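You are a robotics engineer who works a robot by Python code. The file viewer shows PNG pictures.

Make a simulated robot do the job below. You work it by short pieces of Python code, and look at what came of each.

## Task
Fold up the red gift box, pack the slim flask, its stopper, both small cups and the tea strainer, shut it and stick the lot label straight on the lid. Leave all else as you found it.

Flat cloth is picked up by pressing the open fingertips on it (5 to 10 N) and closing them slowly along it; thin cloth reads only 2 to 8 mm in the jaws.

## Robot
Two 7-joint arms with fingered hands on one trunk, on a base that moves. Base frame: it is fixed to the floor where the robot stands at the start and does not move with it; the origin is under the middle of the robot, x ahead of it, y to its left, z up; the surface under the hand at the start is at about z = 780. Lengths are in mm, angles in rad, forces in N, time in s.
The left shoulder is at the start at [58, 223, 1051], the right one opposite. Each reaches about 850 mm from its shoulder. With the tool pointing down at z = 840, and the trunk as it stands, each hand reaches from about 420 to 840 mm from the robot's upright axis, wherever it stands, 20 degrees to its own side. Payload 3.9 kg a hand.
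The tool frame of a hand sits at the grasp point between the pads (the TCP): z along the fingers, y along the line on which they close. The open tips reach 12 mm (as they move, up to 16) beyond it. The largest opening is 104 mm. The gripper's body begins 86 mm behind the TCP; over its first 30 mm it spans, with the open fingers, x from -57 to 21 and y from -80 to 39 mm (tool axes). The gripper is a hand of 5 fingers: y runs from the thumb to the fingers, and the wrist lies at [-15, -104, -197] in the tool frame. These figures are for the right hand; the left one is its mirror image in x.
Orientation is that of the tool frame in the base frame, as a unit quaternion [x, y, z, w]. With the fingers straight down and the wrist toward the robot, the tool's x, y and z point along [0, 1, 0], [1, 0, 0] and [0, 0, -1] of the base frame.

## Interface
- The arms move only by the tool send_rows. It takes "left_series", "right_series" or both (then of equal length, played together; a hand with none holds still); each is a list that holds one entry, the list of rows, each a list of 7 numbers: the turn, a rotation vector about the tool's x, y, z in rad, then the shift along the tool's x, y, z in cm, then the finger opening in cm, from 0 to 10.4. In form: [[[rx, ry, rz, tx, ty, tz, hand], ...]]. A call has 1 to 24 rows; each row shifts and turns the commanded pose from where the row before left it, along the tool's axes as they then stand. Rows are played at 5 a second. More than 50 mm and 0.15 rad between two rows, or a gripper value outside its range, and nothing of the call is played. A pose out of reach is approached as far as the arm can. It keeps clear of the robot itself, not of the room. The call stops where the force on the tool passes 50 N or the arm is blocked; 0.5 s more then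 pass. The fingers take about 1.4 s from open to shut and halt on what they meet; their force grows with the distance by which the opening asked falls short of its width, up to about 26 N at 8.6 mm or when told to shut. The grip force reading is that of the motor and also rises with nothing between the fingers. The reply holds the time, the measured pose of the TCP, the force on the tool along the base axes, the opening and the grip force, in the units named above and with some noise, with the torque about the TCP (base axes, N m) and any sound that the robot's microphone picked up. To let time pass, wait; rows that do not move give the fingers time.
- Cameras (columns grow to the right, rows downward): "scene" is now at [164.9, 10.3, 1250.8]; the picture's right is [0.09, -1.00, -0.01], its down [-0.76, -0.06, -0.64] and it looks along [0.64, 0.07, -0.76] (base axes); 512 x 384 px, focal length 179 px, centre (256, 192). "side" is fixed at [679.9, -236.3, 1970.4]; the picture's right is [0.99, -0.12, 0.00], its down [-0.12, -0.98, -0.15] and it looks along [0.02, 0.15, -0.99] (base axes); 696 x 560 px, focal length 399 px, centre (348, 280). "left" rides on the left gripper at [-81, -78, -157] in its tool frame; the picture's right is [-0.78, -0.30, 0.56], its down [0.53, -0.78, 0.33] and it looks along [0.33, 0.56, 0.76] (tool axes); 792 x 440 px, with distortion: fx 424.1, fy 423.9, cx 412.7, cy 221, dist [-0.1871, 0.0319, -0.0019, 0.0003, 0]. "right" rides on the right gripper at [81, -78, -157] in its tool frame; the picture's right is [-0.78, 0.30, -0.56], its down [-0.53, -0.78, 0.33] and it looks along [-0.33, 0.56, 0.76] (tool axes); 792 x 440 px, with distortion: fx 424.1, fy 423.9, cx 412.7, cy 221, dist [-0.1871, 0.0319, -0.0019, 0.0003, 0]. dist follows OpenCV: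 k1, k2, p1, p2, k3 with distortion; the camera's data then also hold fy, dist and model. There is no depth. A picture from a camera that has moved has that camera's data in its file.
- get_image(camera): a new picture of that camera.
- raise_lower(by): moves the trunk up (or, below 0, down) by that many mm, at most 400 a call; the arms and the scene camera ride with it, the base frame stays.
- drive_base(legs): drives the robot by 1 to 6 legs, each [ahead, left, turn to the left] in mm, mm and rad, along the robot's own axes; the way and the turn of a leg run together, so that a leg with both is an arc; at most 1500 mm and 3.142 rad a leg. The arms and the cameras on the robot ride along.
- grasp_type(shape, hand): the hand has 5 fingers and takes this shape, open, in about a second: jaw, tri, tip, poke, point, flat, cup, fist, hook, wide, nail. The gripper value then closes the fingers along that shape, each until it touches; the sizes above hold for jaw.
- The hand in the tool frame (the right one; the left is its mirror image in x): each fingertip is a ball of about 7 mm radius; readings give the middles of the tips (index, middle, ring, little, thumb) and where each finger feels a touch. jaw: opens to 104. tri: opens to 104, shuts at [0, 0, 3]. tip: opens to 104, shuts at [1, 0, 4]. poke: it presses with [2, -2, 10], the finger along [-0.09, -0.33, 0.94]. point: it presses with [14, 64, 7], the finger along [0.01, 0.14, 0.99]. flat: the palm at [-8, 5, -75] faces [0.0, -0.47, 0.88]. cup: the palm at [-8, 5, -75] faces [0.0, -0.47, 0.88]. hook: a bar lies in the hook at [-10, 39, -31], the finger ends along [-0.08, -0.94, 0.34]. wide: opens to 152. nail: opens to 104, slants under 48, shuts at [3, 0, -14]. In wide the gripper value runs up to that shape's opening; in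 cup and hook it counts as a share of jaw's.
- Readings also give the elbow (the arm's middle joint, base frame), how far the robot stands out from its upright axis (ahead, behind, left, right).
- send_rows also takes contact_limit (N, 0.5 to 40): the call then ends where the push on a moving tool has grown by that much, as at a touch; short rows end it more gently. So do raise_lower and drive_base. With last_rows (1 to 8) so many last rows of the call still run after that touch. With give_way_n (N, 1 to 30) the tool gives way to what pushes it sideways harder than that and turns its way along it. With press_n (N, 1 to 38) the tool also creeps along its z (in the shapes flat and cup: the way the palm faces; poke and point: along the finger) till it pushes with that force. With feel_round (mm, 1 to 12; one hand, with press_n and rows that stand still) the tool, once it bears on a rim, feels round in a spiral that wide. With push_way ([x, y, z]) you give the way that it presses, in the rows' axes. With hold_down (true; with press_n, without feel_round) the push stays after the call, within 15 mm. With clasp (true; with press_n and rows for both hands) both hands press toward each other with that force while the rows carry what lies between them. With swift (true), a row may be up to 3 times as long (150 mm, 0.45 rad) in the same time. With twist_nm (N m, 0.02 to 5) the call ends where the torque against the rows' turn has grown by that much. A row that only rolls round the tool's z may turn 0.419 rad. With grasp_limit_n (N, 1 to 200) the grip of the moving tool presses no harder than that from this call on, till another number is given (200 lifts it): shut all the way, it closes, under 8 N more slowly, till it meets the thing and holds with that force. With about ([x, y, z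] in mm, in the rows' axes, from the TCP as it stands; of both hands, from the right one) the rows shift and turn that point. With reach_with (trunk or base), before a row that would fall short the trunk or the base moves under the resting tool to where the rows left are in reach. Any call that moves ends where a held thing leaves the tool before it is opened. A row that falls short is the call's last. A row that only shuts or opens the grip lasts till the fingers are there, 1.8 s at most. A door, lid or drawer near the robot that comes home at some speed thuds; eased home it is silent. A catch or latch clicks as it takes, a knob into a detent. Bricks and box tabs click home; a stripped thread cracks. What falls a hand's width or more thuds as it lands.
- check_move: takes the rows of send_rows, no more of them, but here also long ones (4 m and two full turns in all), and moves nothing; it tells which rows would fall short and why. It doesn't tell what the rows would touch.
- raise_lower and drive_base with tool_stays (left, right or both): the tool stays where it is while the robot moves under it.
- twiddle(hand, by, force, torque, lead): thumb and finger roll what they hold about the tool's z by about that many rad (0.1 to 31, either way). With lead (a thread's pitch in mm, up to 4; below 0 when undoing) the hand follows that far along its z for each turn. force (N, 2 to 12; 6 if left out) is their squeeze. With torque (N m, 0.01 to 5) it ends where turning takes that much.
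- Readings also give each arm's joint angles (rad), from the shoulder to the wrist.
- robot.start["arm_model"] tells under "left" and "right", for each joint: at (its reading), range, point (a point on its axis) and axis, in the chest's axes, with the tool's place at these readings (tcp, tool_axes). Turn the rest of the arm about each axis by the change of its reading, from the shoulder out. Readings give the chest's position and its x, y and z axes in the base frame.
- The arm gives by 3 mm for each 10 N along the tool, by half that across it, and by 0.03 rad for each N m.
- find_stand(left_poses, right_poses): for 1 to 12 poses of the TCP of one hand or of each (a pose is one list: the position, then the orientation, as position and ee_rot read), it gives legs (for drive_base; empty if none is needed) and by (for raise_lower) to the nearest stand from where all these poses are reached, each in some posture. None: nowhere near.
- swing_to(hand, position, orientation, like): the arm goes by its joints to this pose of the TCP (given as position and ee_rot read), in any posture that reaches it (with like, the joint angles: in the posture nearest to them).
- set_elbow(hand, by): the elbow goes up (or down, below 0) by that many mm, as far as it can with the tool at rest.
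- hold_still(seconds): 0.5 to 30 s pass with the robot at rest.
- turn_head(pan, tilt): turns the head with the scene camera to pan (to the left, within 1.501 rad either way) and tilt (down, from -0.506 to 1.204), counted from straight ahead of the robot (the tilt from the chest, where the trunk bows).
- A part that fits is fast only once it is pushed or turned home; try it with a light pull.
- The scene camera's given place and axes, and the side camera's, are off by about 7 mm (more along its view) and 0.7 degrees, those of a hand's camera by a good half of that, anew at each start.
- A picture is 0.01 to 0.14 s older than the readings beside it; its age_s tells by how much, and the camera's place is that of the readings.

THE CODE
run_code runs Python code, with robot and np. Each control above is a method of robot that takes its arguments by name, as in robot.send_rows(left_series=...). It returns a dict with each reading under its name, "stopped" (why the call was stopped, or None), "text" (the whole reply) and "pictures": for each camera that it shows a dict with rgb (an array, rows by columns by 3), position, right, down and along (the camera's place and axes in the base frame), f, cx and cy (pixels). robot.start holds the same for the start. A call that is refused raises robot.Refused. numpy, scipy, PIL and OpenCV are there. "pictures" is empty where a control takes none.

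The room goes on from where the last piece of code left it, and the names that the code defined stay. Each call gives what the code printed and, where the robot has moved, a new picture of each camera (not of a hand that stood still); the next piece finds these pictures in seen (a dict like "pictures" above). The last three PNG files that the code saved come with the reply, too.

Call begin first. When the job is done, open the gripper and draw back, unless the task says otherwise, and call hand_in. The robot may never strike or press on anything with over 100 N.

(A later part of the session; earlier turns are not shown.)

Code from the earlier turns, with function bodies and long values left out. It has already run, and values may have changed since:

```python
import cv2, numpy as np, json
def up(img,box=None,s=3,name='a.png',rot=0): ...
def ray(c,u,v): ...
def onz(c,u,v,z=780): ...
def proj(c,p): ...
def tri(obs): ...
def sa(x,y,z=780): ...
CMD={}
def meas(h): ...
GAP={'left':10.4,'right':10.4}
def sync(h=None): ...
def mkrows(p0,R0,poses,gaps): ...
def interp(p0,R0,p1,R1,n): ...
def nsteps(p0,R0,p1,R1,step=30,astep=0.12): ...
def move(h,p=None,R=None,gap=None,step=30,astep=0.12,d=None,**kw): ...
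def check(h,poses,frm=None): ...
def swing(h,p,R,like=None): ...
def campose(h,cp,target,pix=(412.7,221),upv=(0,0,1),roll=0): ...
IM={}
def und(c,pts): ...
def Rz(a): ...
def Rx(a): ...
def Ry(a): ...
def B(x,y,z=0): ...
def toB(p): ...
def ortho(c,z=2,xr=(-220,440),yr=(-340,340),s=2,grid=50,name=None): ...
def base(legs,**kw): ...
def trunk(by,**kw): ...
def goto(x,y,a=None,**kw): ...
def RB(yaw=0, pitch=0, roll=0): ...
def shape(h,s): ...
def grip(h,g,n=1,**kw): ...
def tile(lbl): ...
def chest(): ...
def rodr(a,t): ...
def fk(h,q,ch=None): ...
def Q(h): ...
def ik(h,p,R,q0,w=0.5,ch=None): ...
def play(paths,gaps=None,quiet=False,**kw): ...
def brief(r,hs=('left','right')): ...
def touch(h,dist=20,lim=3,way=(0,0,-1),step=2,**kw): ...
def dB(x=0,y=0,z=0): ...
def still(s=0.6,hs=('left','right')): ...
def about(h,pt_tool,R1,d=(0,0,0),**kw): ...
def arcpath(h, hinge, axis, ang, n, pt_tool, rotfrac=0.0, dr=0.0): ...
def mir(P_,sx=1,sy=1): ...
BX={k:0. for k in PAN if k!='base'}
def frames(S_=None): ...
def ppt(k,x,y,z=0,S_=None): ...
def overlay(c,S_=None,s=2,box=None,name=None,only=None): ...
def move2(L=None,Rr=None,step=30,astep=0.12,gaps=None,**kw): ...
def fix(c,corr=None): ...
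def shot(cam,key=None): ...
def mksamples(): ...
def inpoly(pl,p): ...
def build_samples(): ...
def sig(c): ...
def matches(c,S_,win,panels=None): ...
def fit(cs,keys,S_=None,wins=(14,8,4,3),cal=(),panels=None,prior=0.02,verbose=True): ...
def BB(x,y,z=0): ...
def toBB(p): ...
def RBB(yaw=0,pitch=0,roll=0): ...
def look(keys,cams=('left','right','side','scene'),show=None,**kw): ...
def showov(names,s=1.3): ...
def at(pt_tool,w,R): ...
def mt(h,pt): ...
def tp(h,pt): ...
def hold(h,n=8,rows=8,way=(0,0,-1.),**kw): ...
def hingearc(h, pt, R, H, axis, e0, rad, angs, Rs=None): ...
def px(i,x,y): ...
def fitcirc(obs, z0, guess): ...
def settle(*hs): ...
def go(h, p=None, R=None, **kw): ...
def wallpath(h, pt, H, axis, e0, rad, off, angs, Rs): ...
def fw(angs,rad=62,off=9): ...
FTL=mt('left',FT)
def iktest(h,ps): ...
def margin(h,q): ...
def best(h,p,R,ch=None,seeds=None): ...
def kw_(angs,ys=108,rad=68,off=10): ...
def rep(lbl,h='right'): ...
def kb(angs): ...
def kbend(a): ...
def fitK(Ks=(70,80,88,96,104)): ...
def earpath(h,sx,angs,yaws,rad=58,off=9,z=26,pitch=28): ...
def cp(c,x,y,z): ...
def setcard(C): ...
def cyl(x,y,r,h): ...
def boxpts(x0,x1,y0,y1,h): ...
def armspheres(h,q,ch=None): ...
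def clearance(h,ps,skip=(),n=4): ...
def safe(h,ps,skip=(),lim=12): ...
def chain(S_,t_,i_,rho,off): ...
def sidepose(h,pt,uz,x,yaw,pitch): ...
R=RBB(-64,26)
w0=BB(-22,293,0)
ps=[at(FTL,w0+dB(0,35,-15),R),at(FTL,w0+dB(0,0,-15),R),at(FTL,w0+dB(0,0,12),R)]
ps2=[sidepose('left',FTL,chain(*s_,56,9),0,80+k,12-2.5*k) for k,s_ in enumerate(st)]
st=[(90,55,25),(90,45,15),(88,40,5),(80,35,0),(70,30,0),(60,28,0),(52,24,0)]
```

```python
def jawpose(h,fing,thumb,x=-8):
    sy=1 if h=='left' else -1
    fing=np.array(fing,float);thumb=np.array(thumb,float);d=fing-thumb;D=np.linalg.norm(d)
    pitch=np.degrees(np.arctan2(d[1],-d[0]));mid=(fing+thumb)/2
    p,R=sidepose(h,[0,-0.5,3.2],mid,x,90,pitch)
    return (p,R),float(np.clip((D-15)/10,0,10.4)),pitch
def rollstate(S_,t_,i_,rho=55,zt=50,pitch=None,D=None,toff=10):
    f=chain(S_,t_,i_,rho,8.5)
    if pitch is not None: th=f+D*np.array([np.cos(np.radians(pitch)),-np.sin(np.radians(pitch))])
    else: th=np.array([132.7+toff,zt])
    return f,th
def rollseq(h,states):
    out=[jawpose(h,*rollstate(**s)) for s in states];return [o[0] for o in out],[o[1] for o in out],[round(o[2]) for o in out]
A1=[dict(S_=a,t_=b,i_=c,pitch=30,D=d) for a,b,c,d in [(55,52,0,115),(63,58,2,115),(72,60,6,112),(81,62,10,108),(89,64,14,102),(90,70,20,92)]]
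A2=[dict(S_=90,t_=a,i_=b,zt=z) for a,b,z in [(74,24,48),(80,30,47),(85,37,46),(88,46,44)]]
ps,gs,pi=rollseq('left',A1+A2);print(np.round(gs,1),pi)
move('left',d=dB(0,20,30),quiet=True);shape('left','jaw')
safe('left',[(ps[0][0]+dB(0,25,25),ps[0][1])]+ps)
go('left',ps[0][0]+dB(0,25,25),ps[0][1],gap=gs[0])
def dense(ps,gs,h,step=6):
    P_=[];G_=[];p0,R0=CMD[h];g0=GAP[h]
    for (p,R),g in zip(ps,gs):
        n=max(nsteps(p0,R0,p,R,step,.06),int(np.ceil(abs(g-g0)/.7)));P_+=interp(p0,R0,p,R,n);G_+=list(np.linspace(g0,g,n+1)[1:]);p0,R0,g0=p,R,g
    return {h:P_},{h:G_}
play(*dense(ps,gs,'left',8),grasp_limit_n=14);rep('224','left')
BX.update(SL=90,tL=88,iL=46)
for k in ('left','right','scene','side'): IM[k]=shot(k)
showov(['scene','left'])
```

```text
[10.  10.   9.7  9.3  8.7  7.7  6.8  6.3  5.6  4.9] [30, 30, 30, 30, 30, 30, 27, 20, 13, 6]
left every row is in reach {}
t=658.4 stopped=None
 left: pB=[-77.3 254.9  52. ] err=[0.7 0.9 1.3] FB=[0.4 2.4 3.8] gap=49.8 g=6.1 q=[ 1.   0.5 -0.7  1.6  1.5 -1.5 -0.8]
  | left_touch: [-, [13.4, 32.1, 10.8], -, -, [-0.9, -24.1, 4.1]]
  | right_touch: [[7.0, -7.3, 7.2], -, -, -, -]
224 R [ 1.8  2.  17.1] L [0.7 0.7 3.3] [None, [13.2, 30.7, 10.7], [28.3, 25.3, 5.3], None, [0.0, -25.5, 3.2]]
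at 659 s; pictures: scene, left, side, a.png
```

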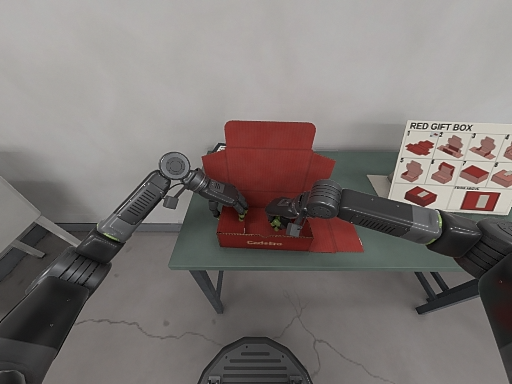

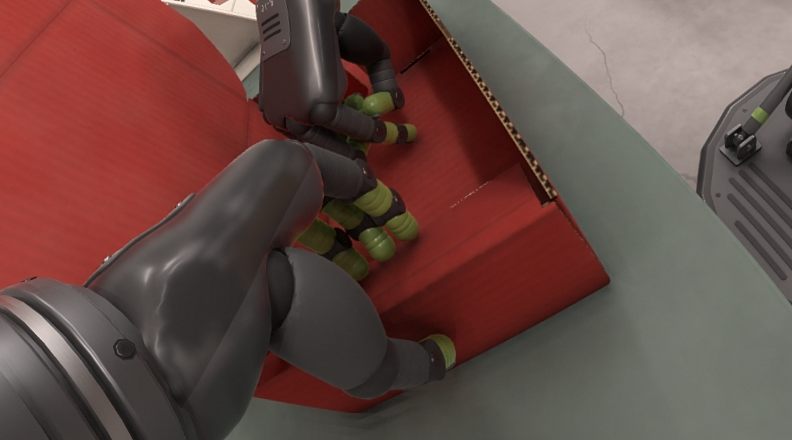

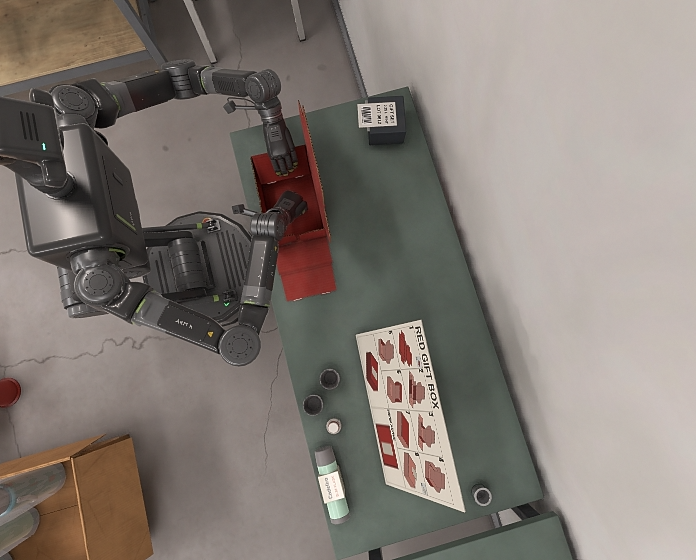

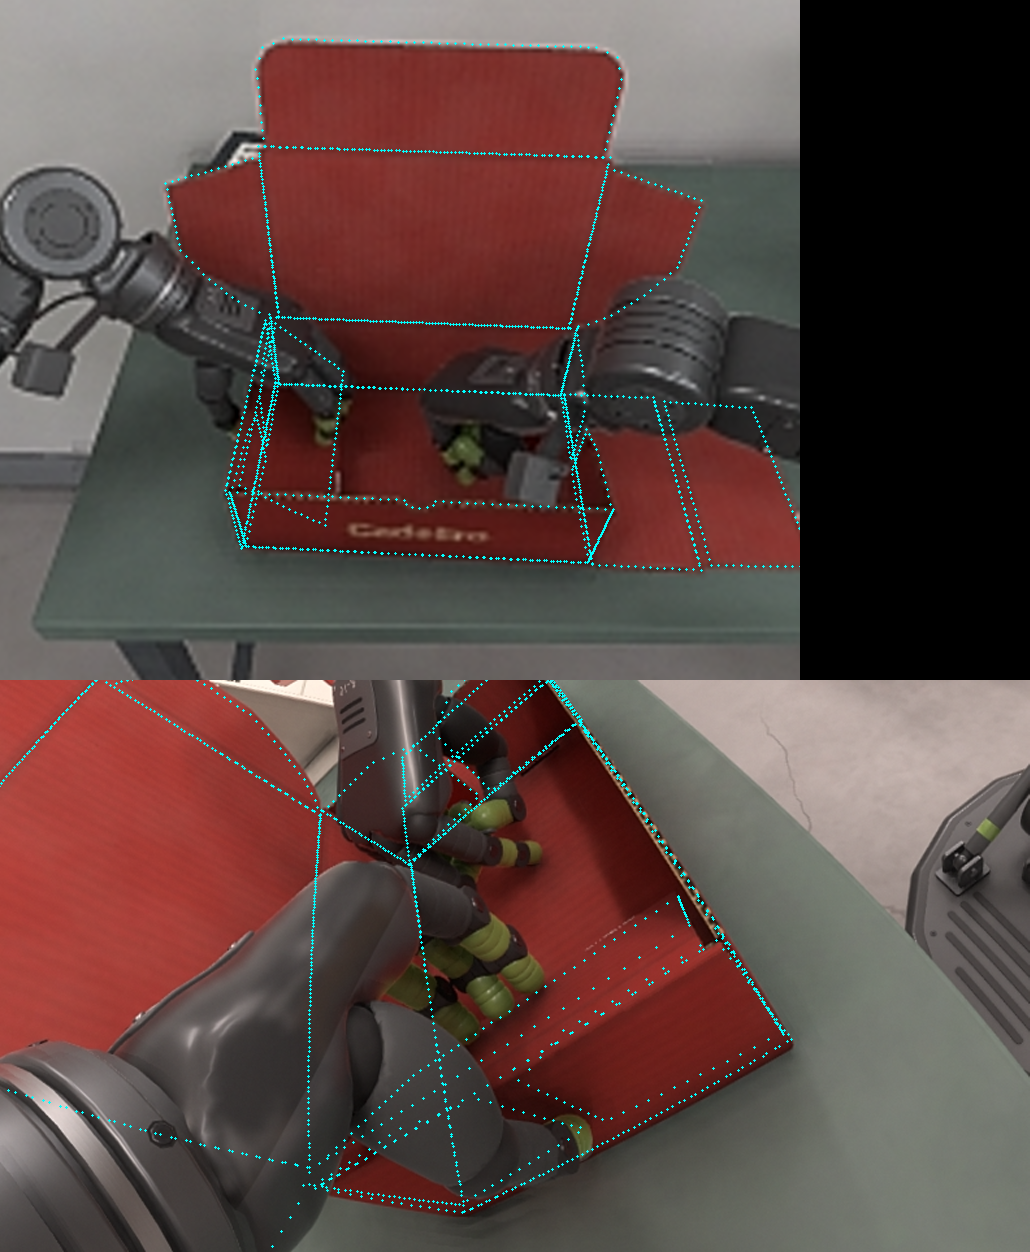

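```python
A3=[dict(S_=90,t_=90,i_=b,zt=z) for b,z in [(54,41),(64,36),(74,31),(82,28),(88,27)]]
ps,gs,pi=rollseq('left',A3);print(np.round(gs,1),pi)
r=play(*dense(ps,gs,'left',4),grasp_limit_n=16);print(r['left_fingertips'])
r=grip('left',0.4,3);print(r['left_fingertips'])
```

```text
[4.3 3.5 2.7 2.  1.4] [2, 1, 2, 2, 2]
t=661.8 stopped=None
 left: pB=[-75.6 267.3  38.4] err=[ 1.6 -4.   7.7] FB=[ 0.4 -1.2 13. ] gap=28.8 g=16.2 q=[ 1.   0.5 -0.7  1.6  1.5 -1.5 -0.8]
  | left_touch: [[-5.9, 16.7, 3.2], [11.4, 16.5, 3.9], [27.8, 16.6, 1.3], -, [0.3, -7.8, 1.1]]
  | right_touch: [[6.9, -8.5, 6.9], -, -, -, -]
[[-5.3, 21.3, 3.1], [11.6, 21.8, 2.7], [28.5, 21.8, 0.3], [42.9, 21.7, -11.9], [-0.5, -13.0, 0.3]]
t=662.9 stopped=None
 left: pB=[-75.6 267.3  38.2] err=[ 1.6 -4.   7.5] FB=[ 0.1 -1.8 12.8] gap=29.2 g=16.2 q=[ 1.   0.5 -0.7  1.6  1.5 -1.5 -0.8]
  | left_touch: [[-6.4, 17.0, 3.9], [10.4, 17.1, 3.9], [28.4, 15.6, 1.0], -, [0.1, -7.8, 2.0]]
  | right_touch: [[6.7, -7.0, 6.4], -, -, -, -]
[[-5.3, 21.3, 3.1], [11.6, 21.8, 2.7], [28.8, 20.4, 0.5], [42.9, 21.7, -11.9], [-0.5, -13.0, 0.3]]
at 663 s; pictures: scene, left, side
```

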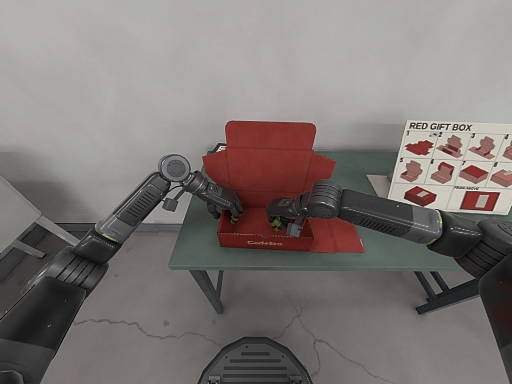

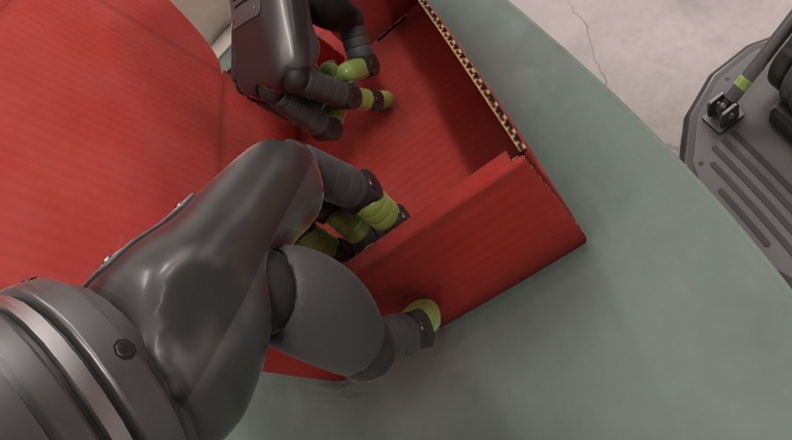

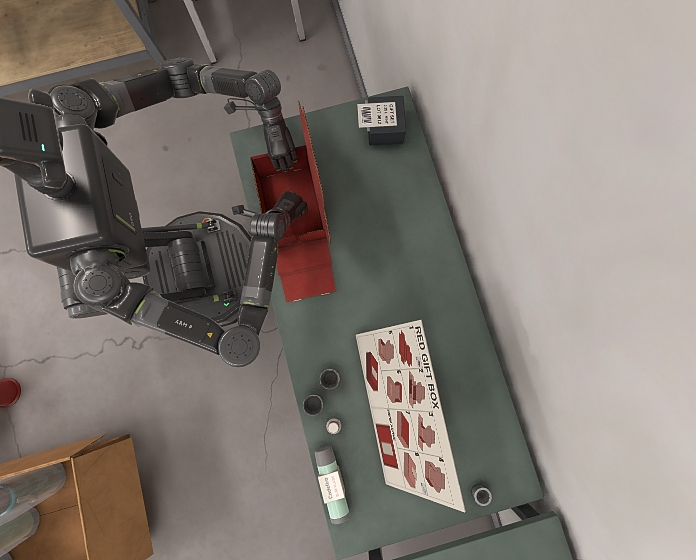

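```python
r=move('left',d=dB(0,-2,9),step=2);print(r['left_fingertips'])
r=grip('left',0,5,grasp_limit_n=26);print(r['left_fingertips'])
```

```text
t=664.8 stopped=None
 left: pB=[-76.6 267.6  40. ] err=[ 0.6 -1.7  0.3] FB=[-0.  -1.5  1.1] gap=23.4 g=16.1 q=[ 1.   0.5 -0.7  1.6  1.5 -1.5 -0.8]
  | left_touch: [[-6.0, 15.1, 5.0], [10.4, 15.6, 5.1], [27.3, 14.3, 0.9], -, [0.0, -7.8, 2.0]]
  | right_touch: [[7.1, -7.9, 7.3], -, -, -, -]
[[-6.4, 20.9, 3.0], [11.0, 20.0, 4.4], [26.6, 20.0, -0.4], [42.5, 17.5, -11.6], [0.4, -14.0, 2.2]]
t=666.0 stopped=None
 left: pB=[-76.7 267.9  40.2] err=[ 0.5 -1.4  0.5] FB=[ 1.  -2.2  3. ] gap=20.5 g=25.5 q=[ 1.   0.5 -0.7  1.6  1.5 -1.5 -0.8]
  | left_touch: [[-6.9, 14.1, 3.4], [9.4, 14.6, 5.4], [28.1, 14.2, 1.1], -, [0.3, -7.8, 2.0]]
  | right_touch: [[7.5, -9.1, 7.1], -, -, -, -]
[[-6.1, 19.1, 3.1], [9.5, 18.8, 4.4], [28.3, 18.3, 0.0], [42.5, 17.5, -11.6], [0.5, -13.3, 2.1]]
at 666 s; pictures: scene, left, side
```

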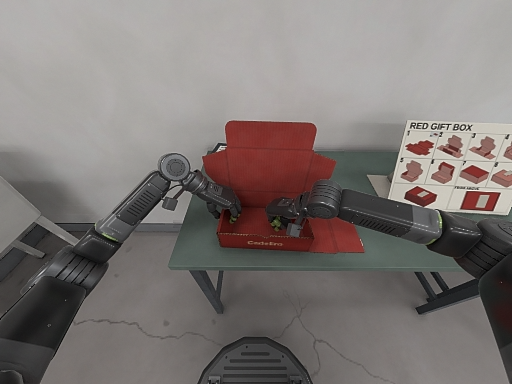

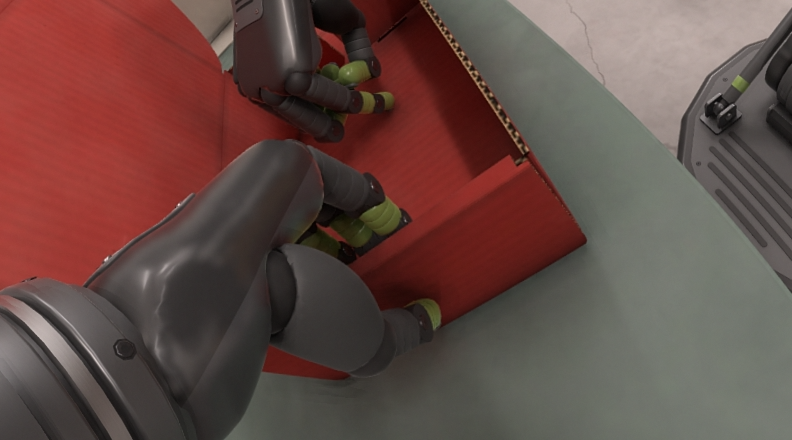

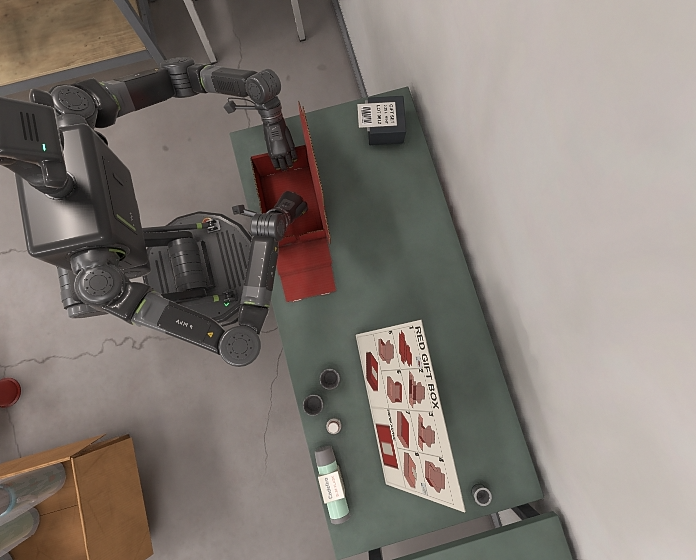

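```python
c=shot('right');up(c['rgb'],(200,0,600,220),4,'a.png')
c=shot('scene');up(c['rgb'],(200,170,290,260),9,'b.png')
c=shot('left');up(c['rgb'],(340,100,620,330),4,'c.png')
```

```text
at 666 s; pictures: a.png, b.png, c.png
```

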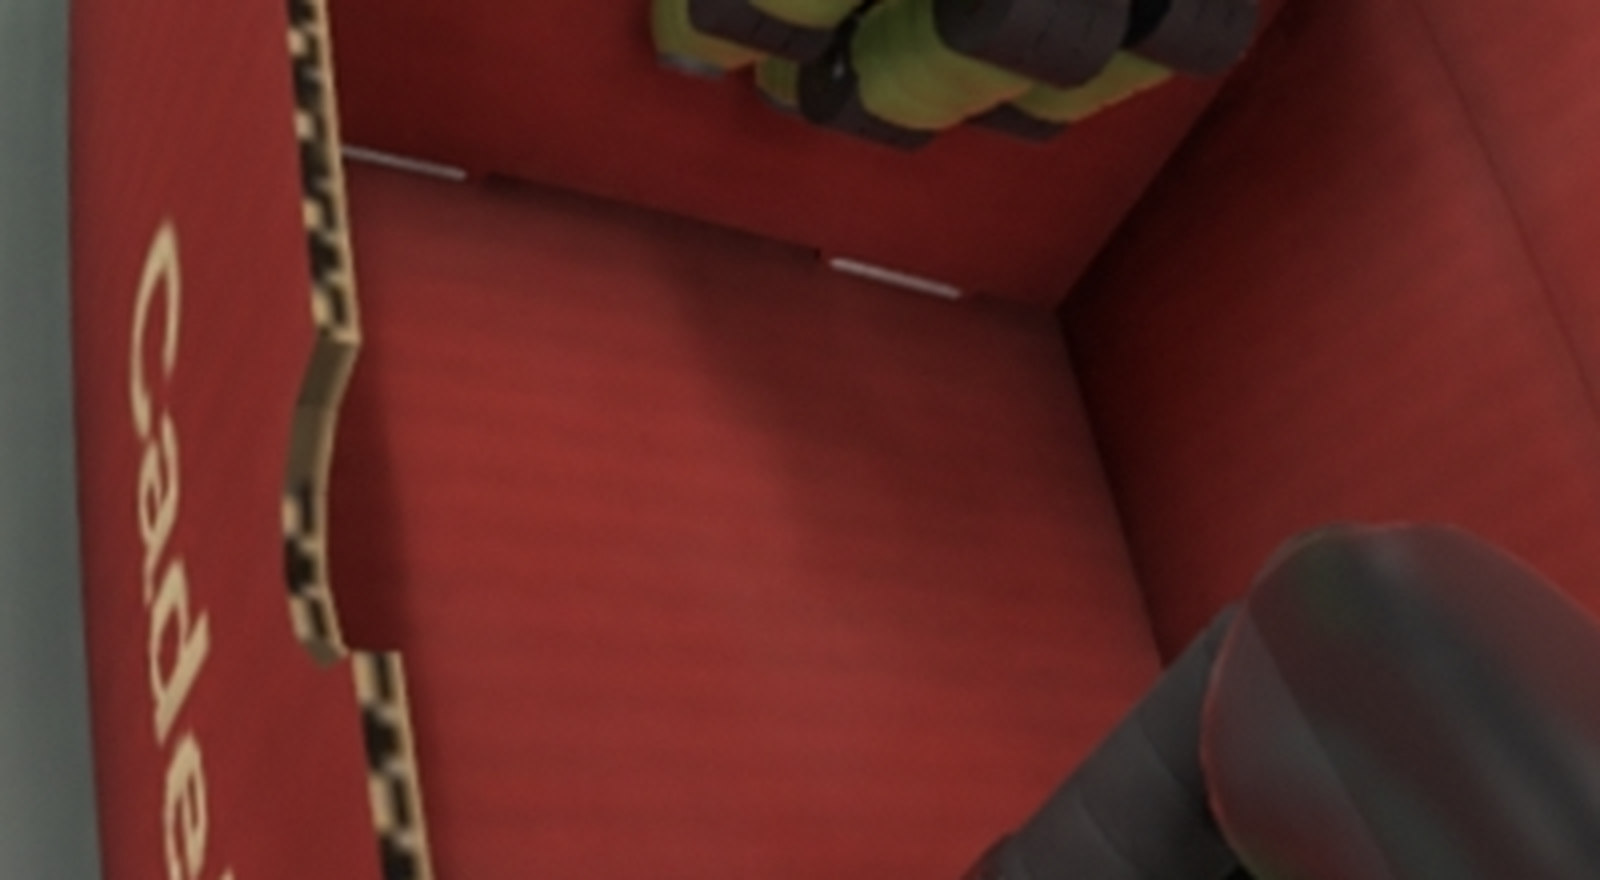

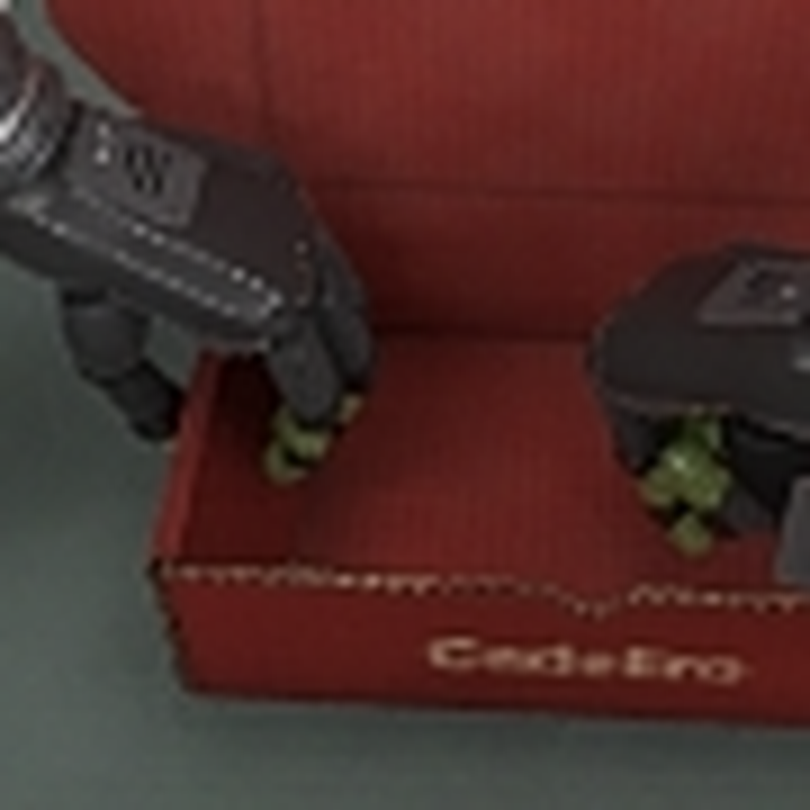

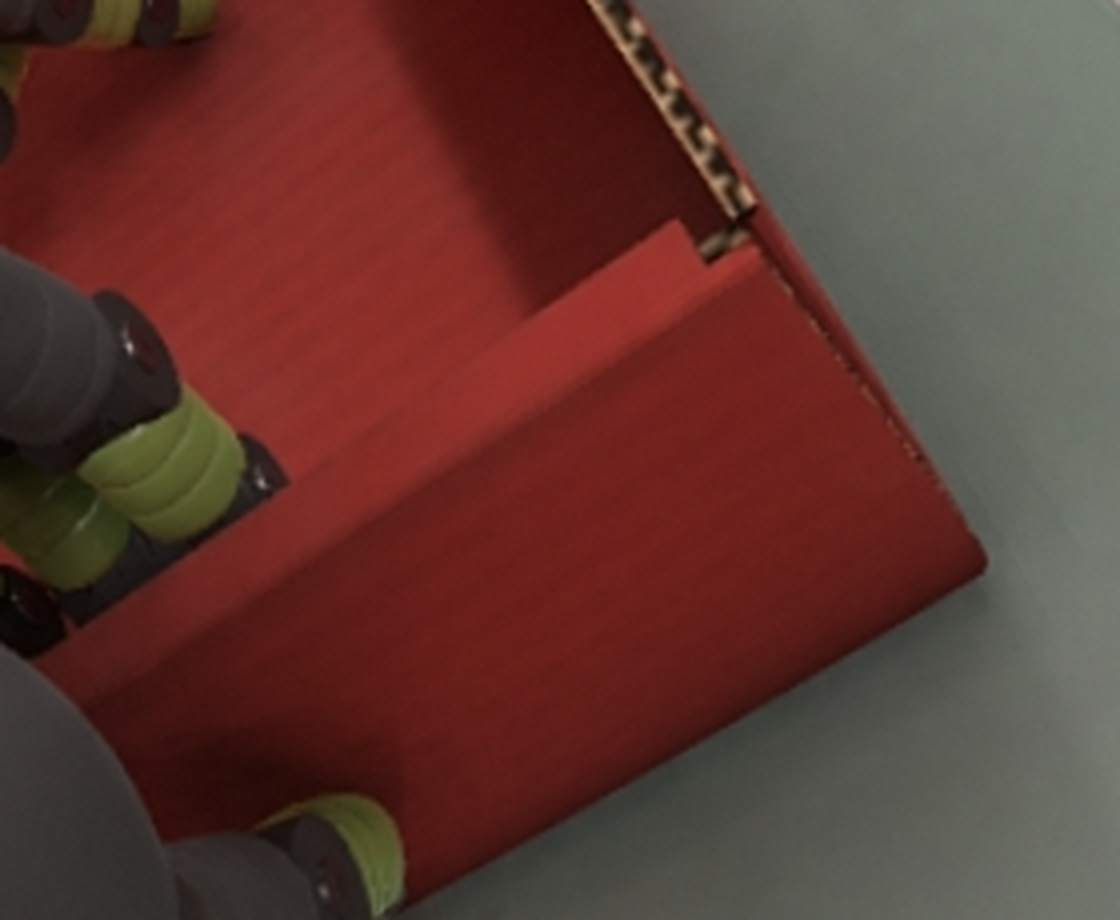

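```python
def tabs():
    c=shot('right');return c
c=shot('right')
for x,y in [(465,175),(832,263),(958,295),(1058,312)]: print(toBB(onz(c,200+x/4-.375,y/4-.375,784.5)).round(1))
grip('left',3.6,3,quiet=True)
p,R=sidepose('left',[0,0,0],(122,20),-8,90,0)
r=move('left',p,R,step=4,contact_limit=8);print(r['left_fingertips'])
r=grip('left',0,1,grasp_limit_n=200);r=grip('left',0,4);print(r['left_fingertips'])
c=shot('right');up(c['rgb'],(200,0,600,220),3,'a.png')
```

```text
[-31.5 103.4   4.5]
[ 29.4 102.7   4.5]
[ 54.6 102.6   4.5]
[ 77.7 104.6   4.5]
t=669.8 stopped=None
 left: pB=[-75.8 264.5  18.8] err=[ 1.7 -1.  -1.2] FB=[-0.3 -0.9  0.2] gap=36.0 g=0.0 q=[ 1.   0.5 -0.8  1.6  1.5 -1.5 -0.8]
  | left_touch: [[-6.6, 20.2, 6.6], [10.8, 19.5, 6.6], -, -, -]
  | right_touch: [[7.3, -9.1, 6.4], -, -, -, -]
[[-5.8, 25.2, 4.0], [11.4, 26.5, 4.9], [27.5, 25.6, -0.1], [42.9, 28.1, -12.3], [0.4, -26.3, 2.7]]
t=671.0 stopped=None
 left: pB=[-75.1 266.8  19.3] err=[ 2.3  1.3 -0.7] FB=[ 0.1  3.3 -0.1] gap=29.3 g=26.9 q=[ 1.   0.5 -0.8  1.6  1.5 -1.5 -0.8]
  | left_touch: [[-6.0, 19.0, 4.6], [11.3, 18.5, 3.7], [27.0, 17.7, 1.3], -, [0.4, -8.2, 2.1]]
  | right_touch: [[7.2, -9.0, 6.2], -, -, -, -]
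t=672.1 stopped=None
 left: pB=[-76.  269.6  17.4] err=[ 1.4  4.1 -2.6] FB=[ 0.3  5.6 -0.1] gap=24.2 g=26.7 q=[ 1.   0.5 -0.8  1.6  1.5 -1.5 -0.8]
  | left_touch: [[-5.1, 14.2, 3.3], [11.6, 14.5, 2.8], [27.5, 13.9, 0.8], -, [-0.3, -6.7, 1.0]]
  | right_touch: [[6.7, -8.5, 6.5], -, -, -, -]
[[-6.3, 18.8, 3.4], [10.8, 20.0, 1.7], [26.9, 19.0, 0.2], [42.9, 19.7, -12.6], [0.1, -12.1, 0.7]]
at 672 s; pictures: scene, left, side, a.png
```

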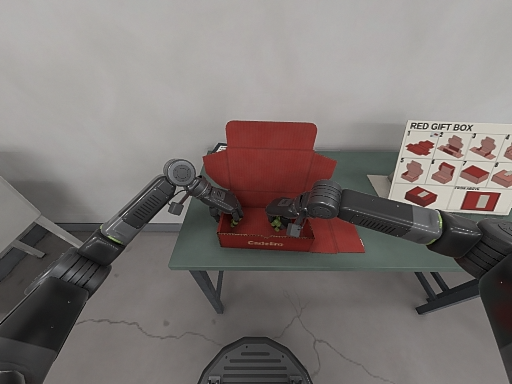

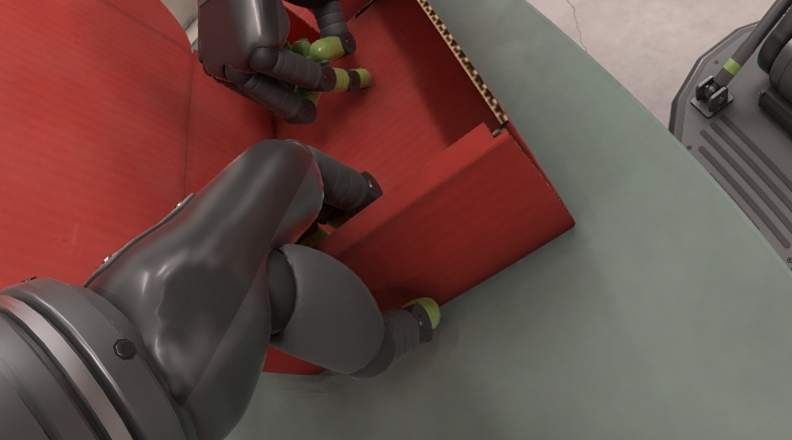

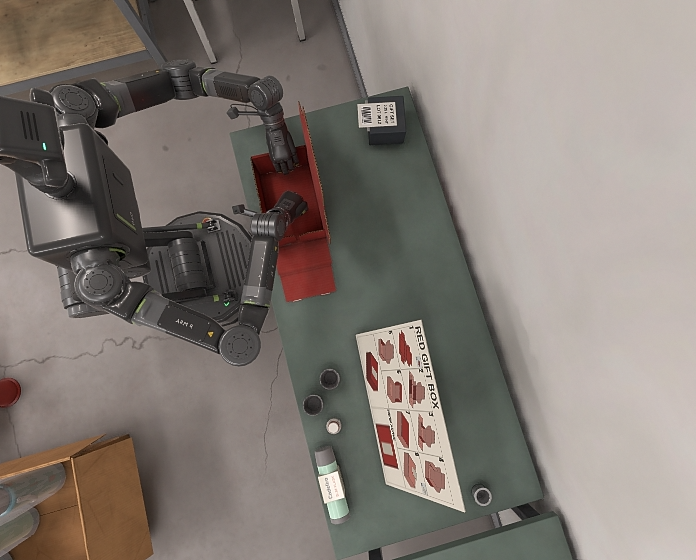

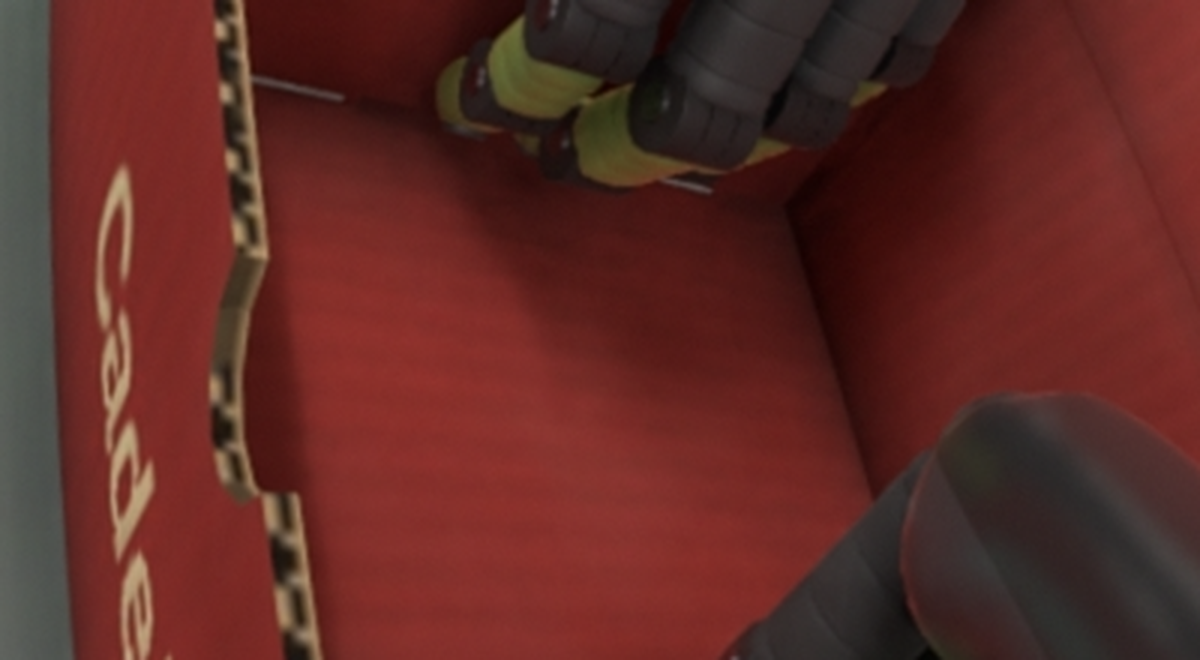

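```python
def foot(c=None):
    c=c or shot('right');im=c['rgb'].astype(int)
    m=(im[...,1]>0.62*im[...,0])&(im[...,2]>0.62*im[...,0])&(im[...,0]>75)&(im[...,0]>im[...,1])
    pts=np.array([toBB(onz(c,u,v,784.2)) for v,u in zip(*np.where(m[:140,270:470])) for u in [u+270]])
    if len(pts)==0: return None
    ok=(abs(abs(pts[:,0])-43)<14)&(pts[:,1]>90)&(pts[:,1]<135);return np.median(pts[ok,1]).round(1) if ok.sum()>3 else None,int(ok.sum())
print(foot())
r=move('left',d=dB(0,5,0),step=1.5);print(foot())
r=move('left',d=dB(0,2,4),step=1);print(foot())
r=grip('left',0,4);print(foot())
c=shot('right');up(c['rgb'],(200,0,600,220),3,'a.png')
```

```text
(np.float64(110.0), 156)
t=673.4 stopped=None
 left: pB=[-75.  274.   17.4] err=[ 2.5  3.5 -2.6] FB=[-0.   5.4  0. ] gap=15.2 g=25.7 q=[ 1.   0.5 -0.8  1.6  1.5 -1.5 -0.8]
  | left_touch: [[-5.7, 9.0, 2.6], [11.0, 10.4, 3.6], [27.8, 9.9, -1.2], -, [0.6, -2.1, 1.6]]
  | right_touch: [[6.5, -10.2, 7.1], -, -, -, -]
(np.float64(114.8), 98)
t=675.0 stopped=None
 left: pB=[-75.3 274.8  19.3] err=[ 2.1  2.3 -4.7] FB=[-0.2  2.6 -4.9] gap=11.1 g=25.4 q=[ 1.   0.5 -0.8  1.6  1.5 -1.5 -0.8]
  | left_touch: [[-4.7, 8.6, 3.0], [11.6, 8.7, 3.2], [28.5, 8.6, -1.3], -, [0.8, 0.3, 1.3]]
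  | right_touch: [[7.2, -9.7, 6.2], -, -, -, -]
(np.float64(113.6), 104)
t=676.0 stopped=None
 left: pB=[-75.2 274.7  19.6] err=[ 2.3  2.2 -4.4] FB=[-0.4  2.9 -4.1] gap=10.7 g=25.8 q=[ 1.   0.5 -0.8  1.6  1.5 -1.5 -0.8]
  | left_touch: [[-6.2, 8.3, 3.9], [10.9, 9.0, 3.5], [27.7, 8.7, -1.2], -, [-0.2, -0.1, 0.8]]
  | right_touch: [[6.3, -10.0, 5.9], -, -, -, -]
(np.float64(113.1), 93)
at 676 s; pictures: scene, left, side, a.png
```

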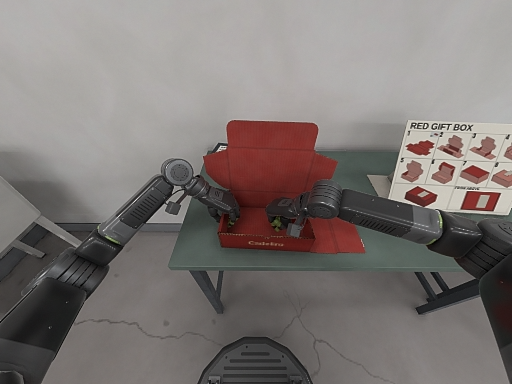

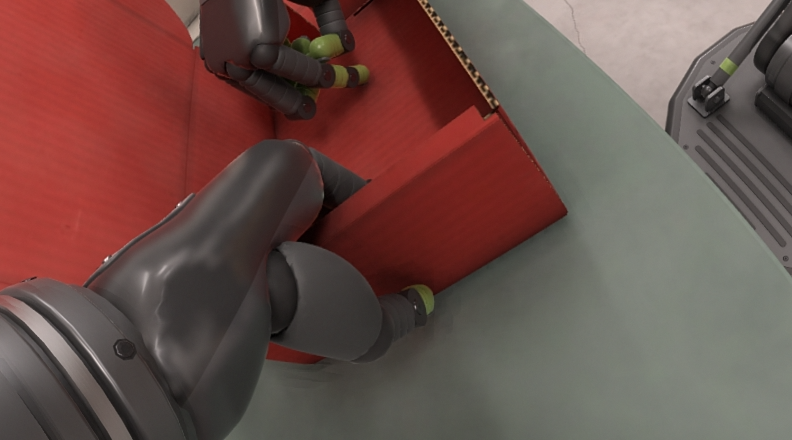

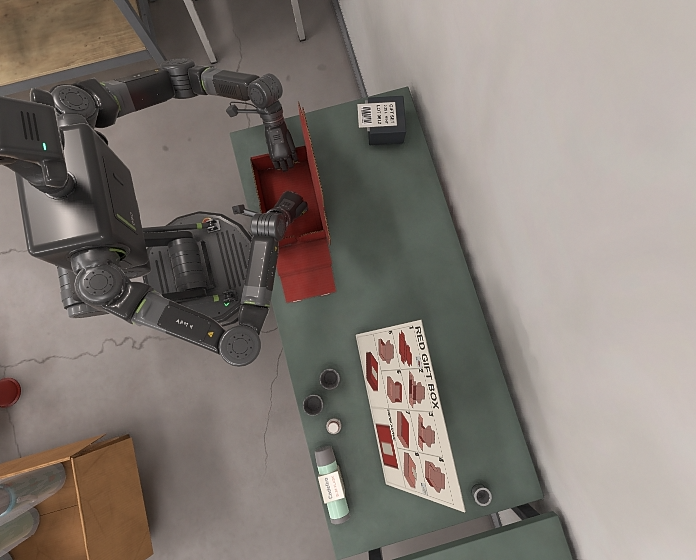

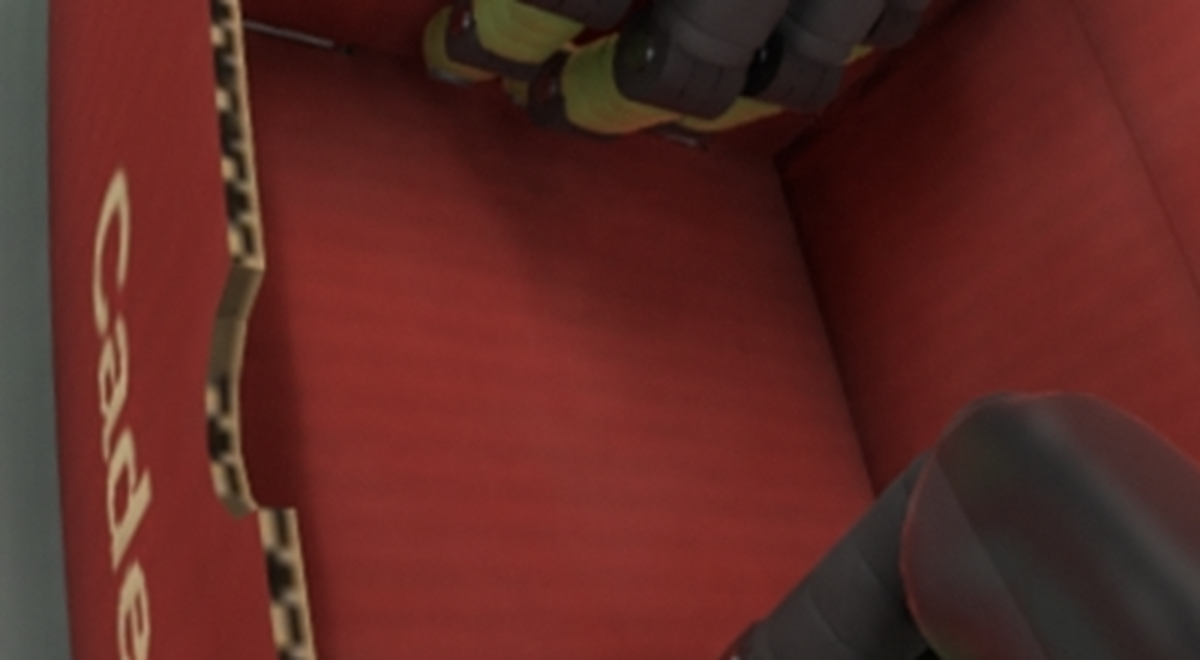

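```python
r=move('left',d=dB(0,0,-8),step=1.5)
r=grip('left',0,2,quiet=True);print(r['text'])
c=shot('right');up(c['rgb'],(250,0,500,100),5,'a.png')
```

```text
t=677.5 stopped=None
 left: pB=[-76.  273.6  18.2] err=[1.4 1.1 2.2] FB=[-1.5  2.8  3.3] gap=10.9 g=26.0 q=[ 1.   0.5 -0.8  1.6  1.5 -1.5 -0.8]
  | left_touch: [[-6.2, 8.3, 3.2], [10.5, 9.0, 2.9], [27.1, 9.5, -0.6], -, [0.0, -1.1, 1.2]]
  | right_touch: [[7.5, -10.1, 5.9], -, -, -, -]
time_s: 678.0
left_position: [527.3, 338.9, 798.2]
left_ee_rot: [0.999, 0.054, 0.0, 0.002]
left_contact_force: [-0.9, 3.6, 3.3]
left_mean force: [-1.34, 3.59, 3.54]
left_ft_torque: [0.0, 0.01, -0.01]
left_finger_gap: 11.0
left_gripper_force: 26.1
left_shape: jaw
left_fingertips: [[-6.8, 12.8, 3.1], [11.5, 14.1, 2.5], [26.8, 14.7, -0.7], [42.6, 15.9, -13.7], [-0.3, -3.6, 1.3]]
left_touch: [[-5.6, 8.7, 2.9], [11.3, 8.3, 2.9], [26.6, 8.2, -1.2], -, [0.7, -0.8, 1.3]]
left_joint angles: [1.011, 0.538, -0.764, 1.588, 1.461, -1.494, -0.846]
left_elbow: [275.1, 580.3, 903.5]
right_position: [542.0, 173.1, 788.7]
right_ee_rot: [0.255, 0.967, 0.003, 0.0]
right_contact_force: [2.1, 0.1, 16.3]
right_mean force: [1.56, -0.63, 16.56]
right_still pressing with: 16
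right_ft_torque: [-0.06, 0.17, 0.01]
right_finger_gap: 0.0
right_gripper_force: 0.0
right_shape: poke
right_fingertips: [[3.7, -10.3, -2.1], [-8.6, -3.9, -47.0], [-24.7, -6.7, -54.3], [-36.4, -7.9, -61.2], [6.0, -2.3, -41.3]]
right_touch: [[7.2, -9.9, 5.6], -, -, -, -]
right_joint angles: [1.379, 0.733, -1.456, 1.915, 1.11, -0.927, 0.337]
right_elbow: [410.4, -213.1, 994.6]
left joints allow a turn about the tool's z of: [2.443, -2.094]
trunk travel left (down, up): [-198.0, 193.0]
robot x, y, heading: [54.6, 163.3, 0.15]
stands out: [565.0, 416.0, 460.0, 493.0]
chest position: [65.9, 164.5, 1082.3]
chest axes: [[0.9797, 0.1493, -0.1337], [-0.1507, 0.9886, -0.0005], [0.1321, 0.0207, 0.991]]
head pan, tilt: [0.002, 0.649]
at 678 s; pictures: scene, side, a.png
```

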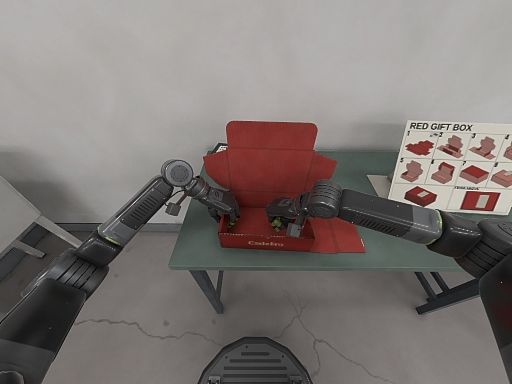

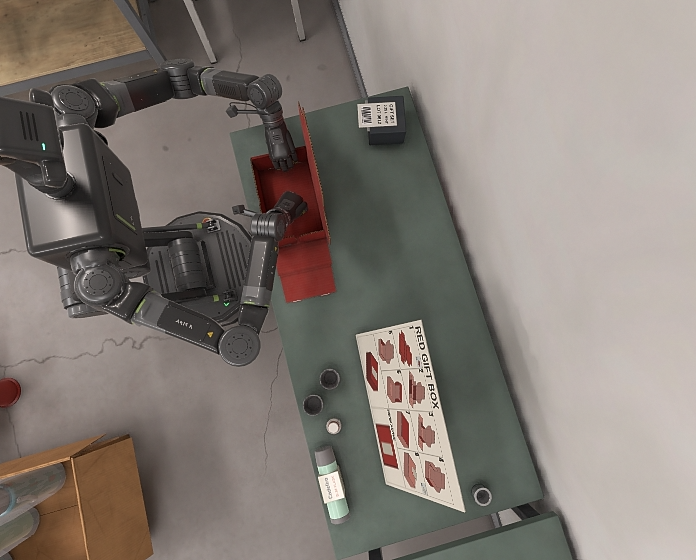

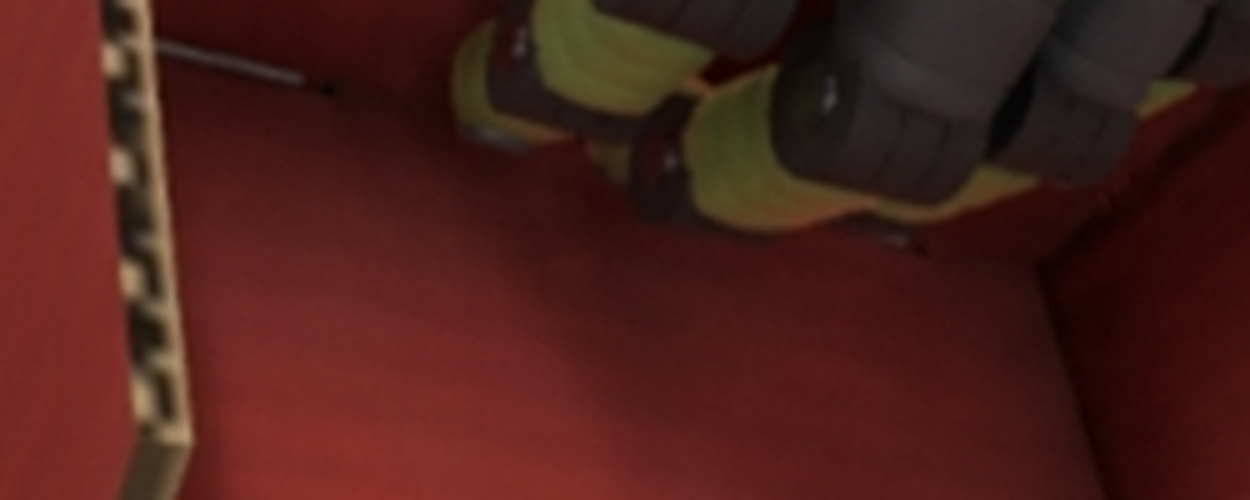

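```python
r=move('left',d=dB(0,1,-8),step=1.5)
r=grip('left',0,2)
c=shot('right');up(c['rgb'],(250,0,500,100),5,'a.png')
```

```text
t=679.5 stopped=None
 left: pB=[-75.  272.8  15.7] err=[ 2.4 -0.7  7.7] FB=[-2.7  4.5 14. ] gap=11.3 g=26.3 q=[ 1.   0.5 -0.8  1.6  1.5 -1.5 -0.9]
  | left_touch: [[-5.2, 7.9, 2.7], [10.9, 8.4, 3.2], [28.2, 8.7, -0.9], -, [0.5, -1.3, 1.3]]
  | right_touch: [[6.9, -9.3, 6.0], -, -, -, -]
t=680.2 stopped=None
 left: pB=[-74.9 272.8  15.7] err=[ 2.5 -0.7  7.7] FB=[-3.4  2.9 14. ] gap=11.3 g=26.3 q=[ 1.   0.5 -0.8  1.6  1.5 -1.5 -0.9]
  | left_touch: [[-5.6, 8.3, 2.6], [11.4, 8.1, 3.8], [28.1, 8.7, -0.7], -, [0.4, -0.7, 0.7]]
  | right_touch: [[6.4, -9.2, 6.2], -, -, -, -]
at 680 s; pictures: scene, side, a.png
```

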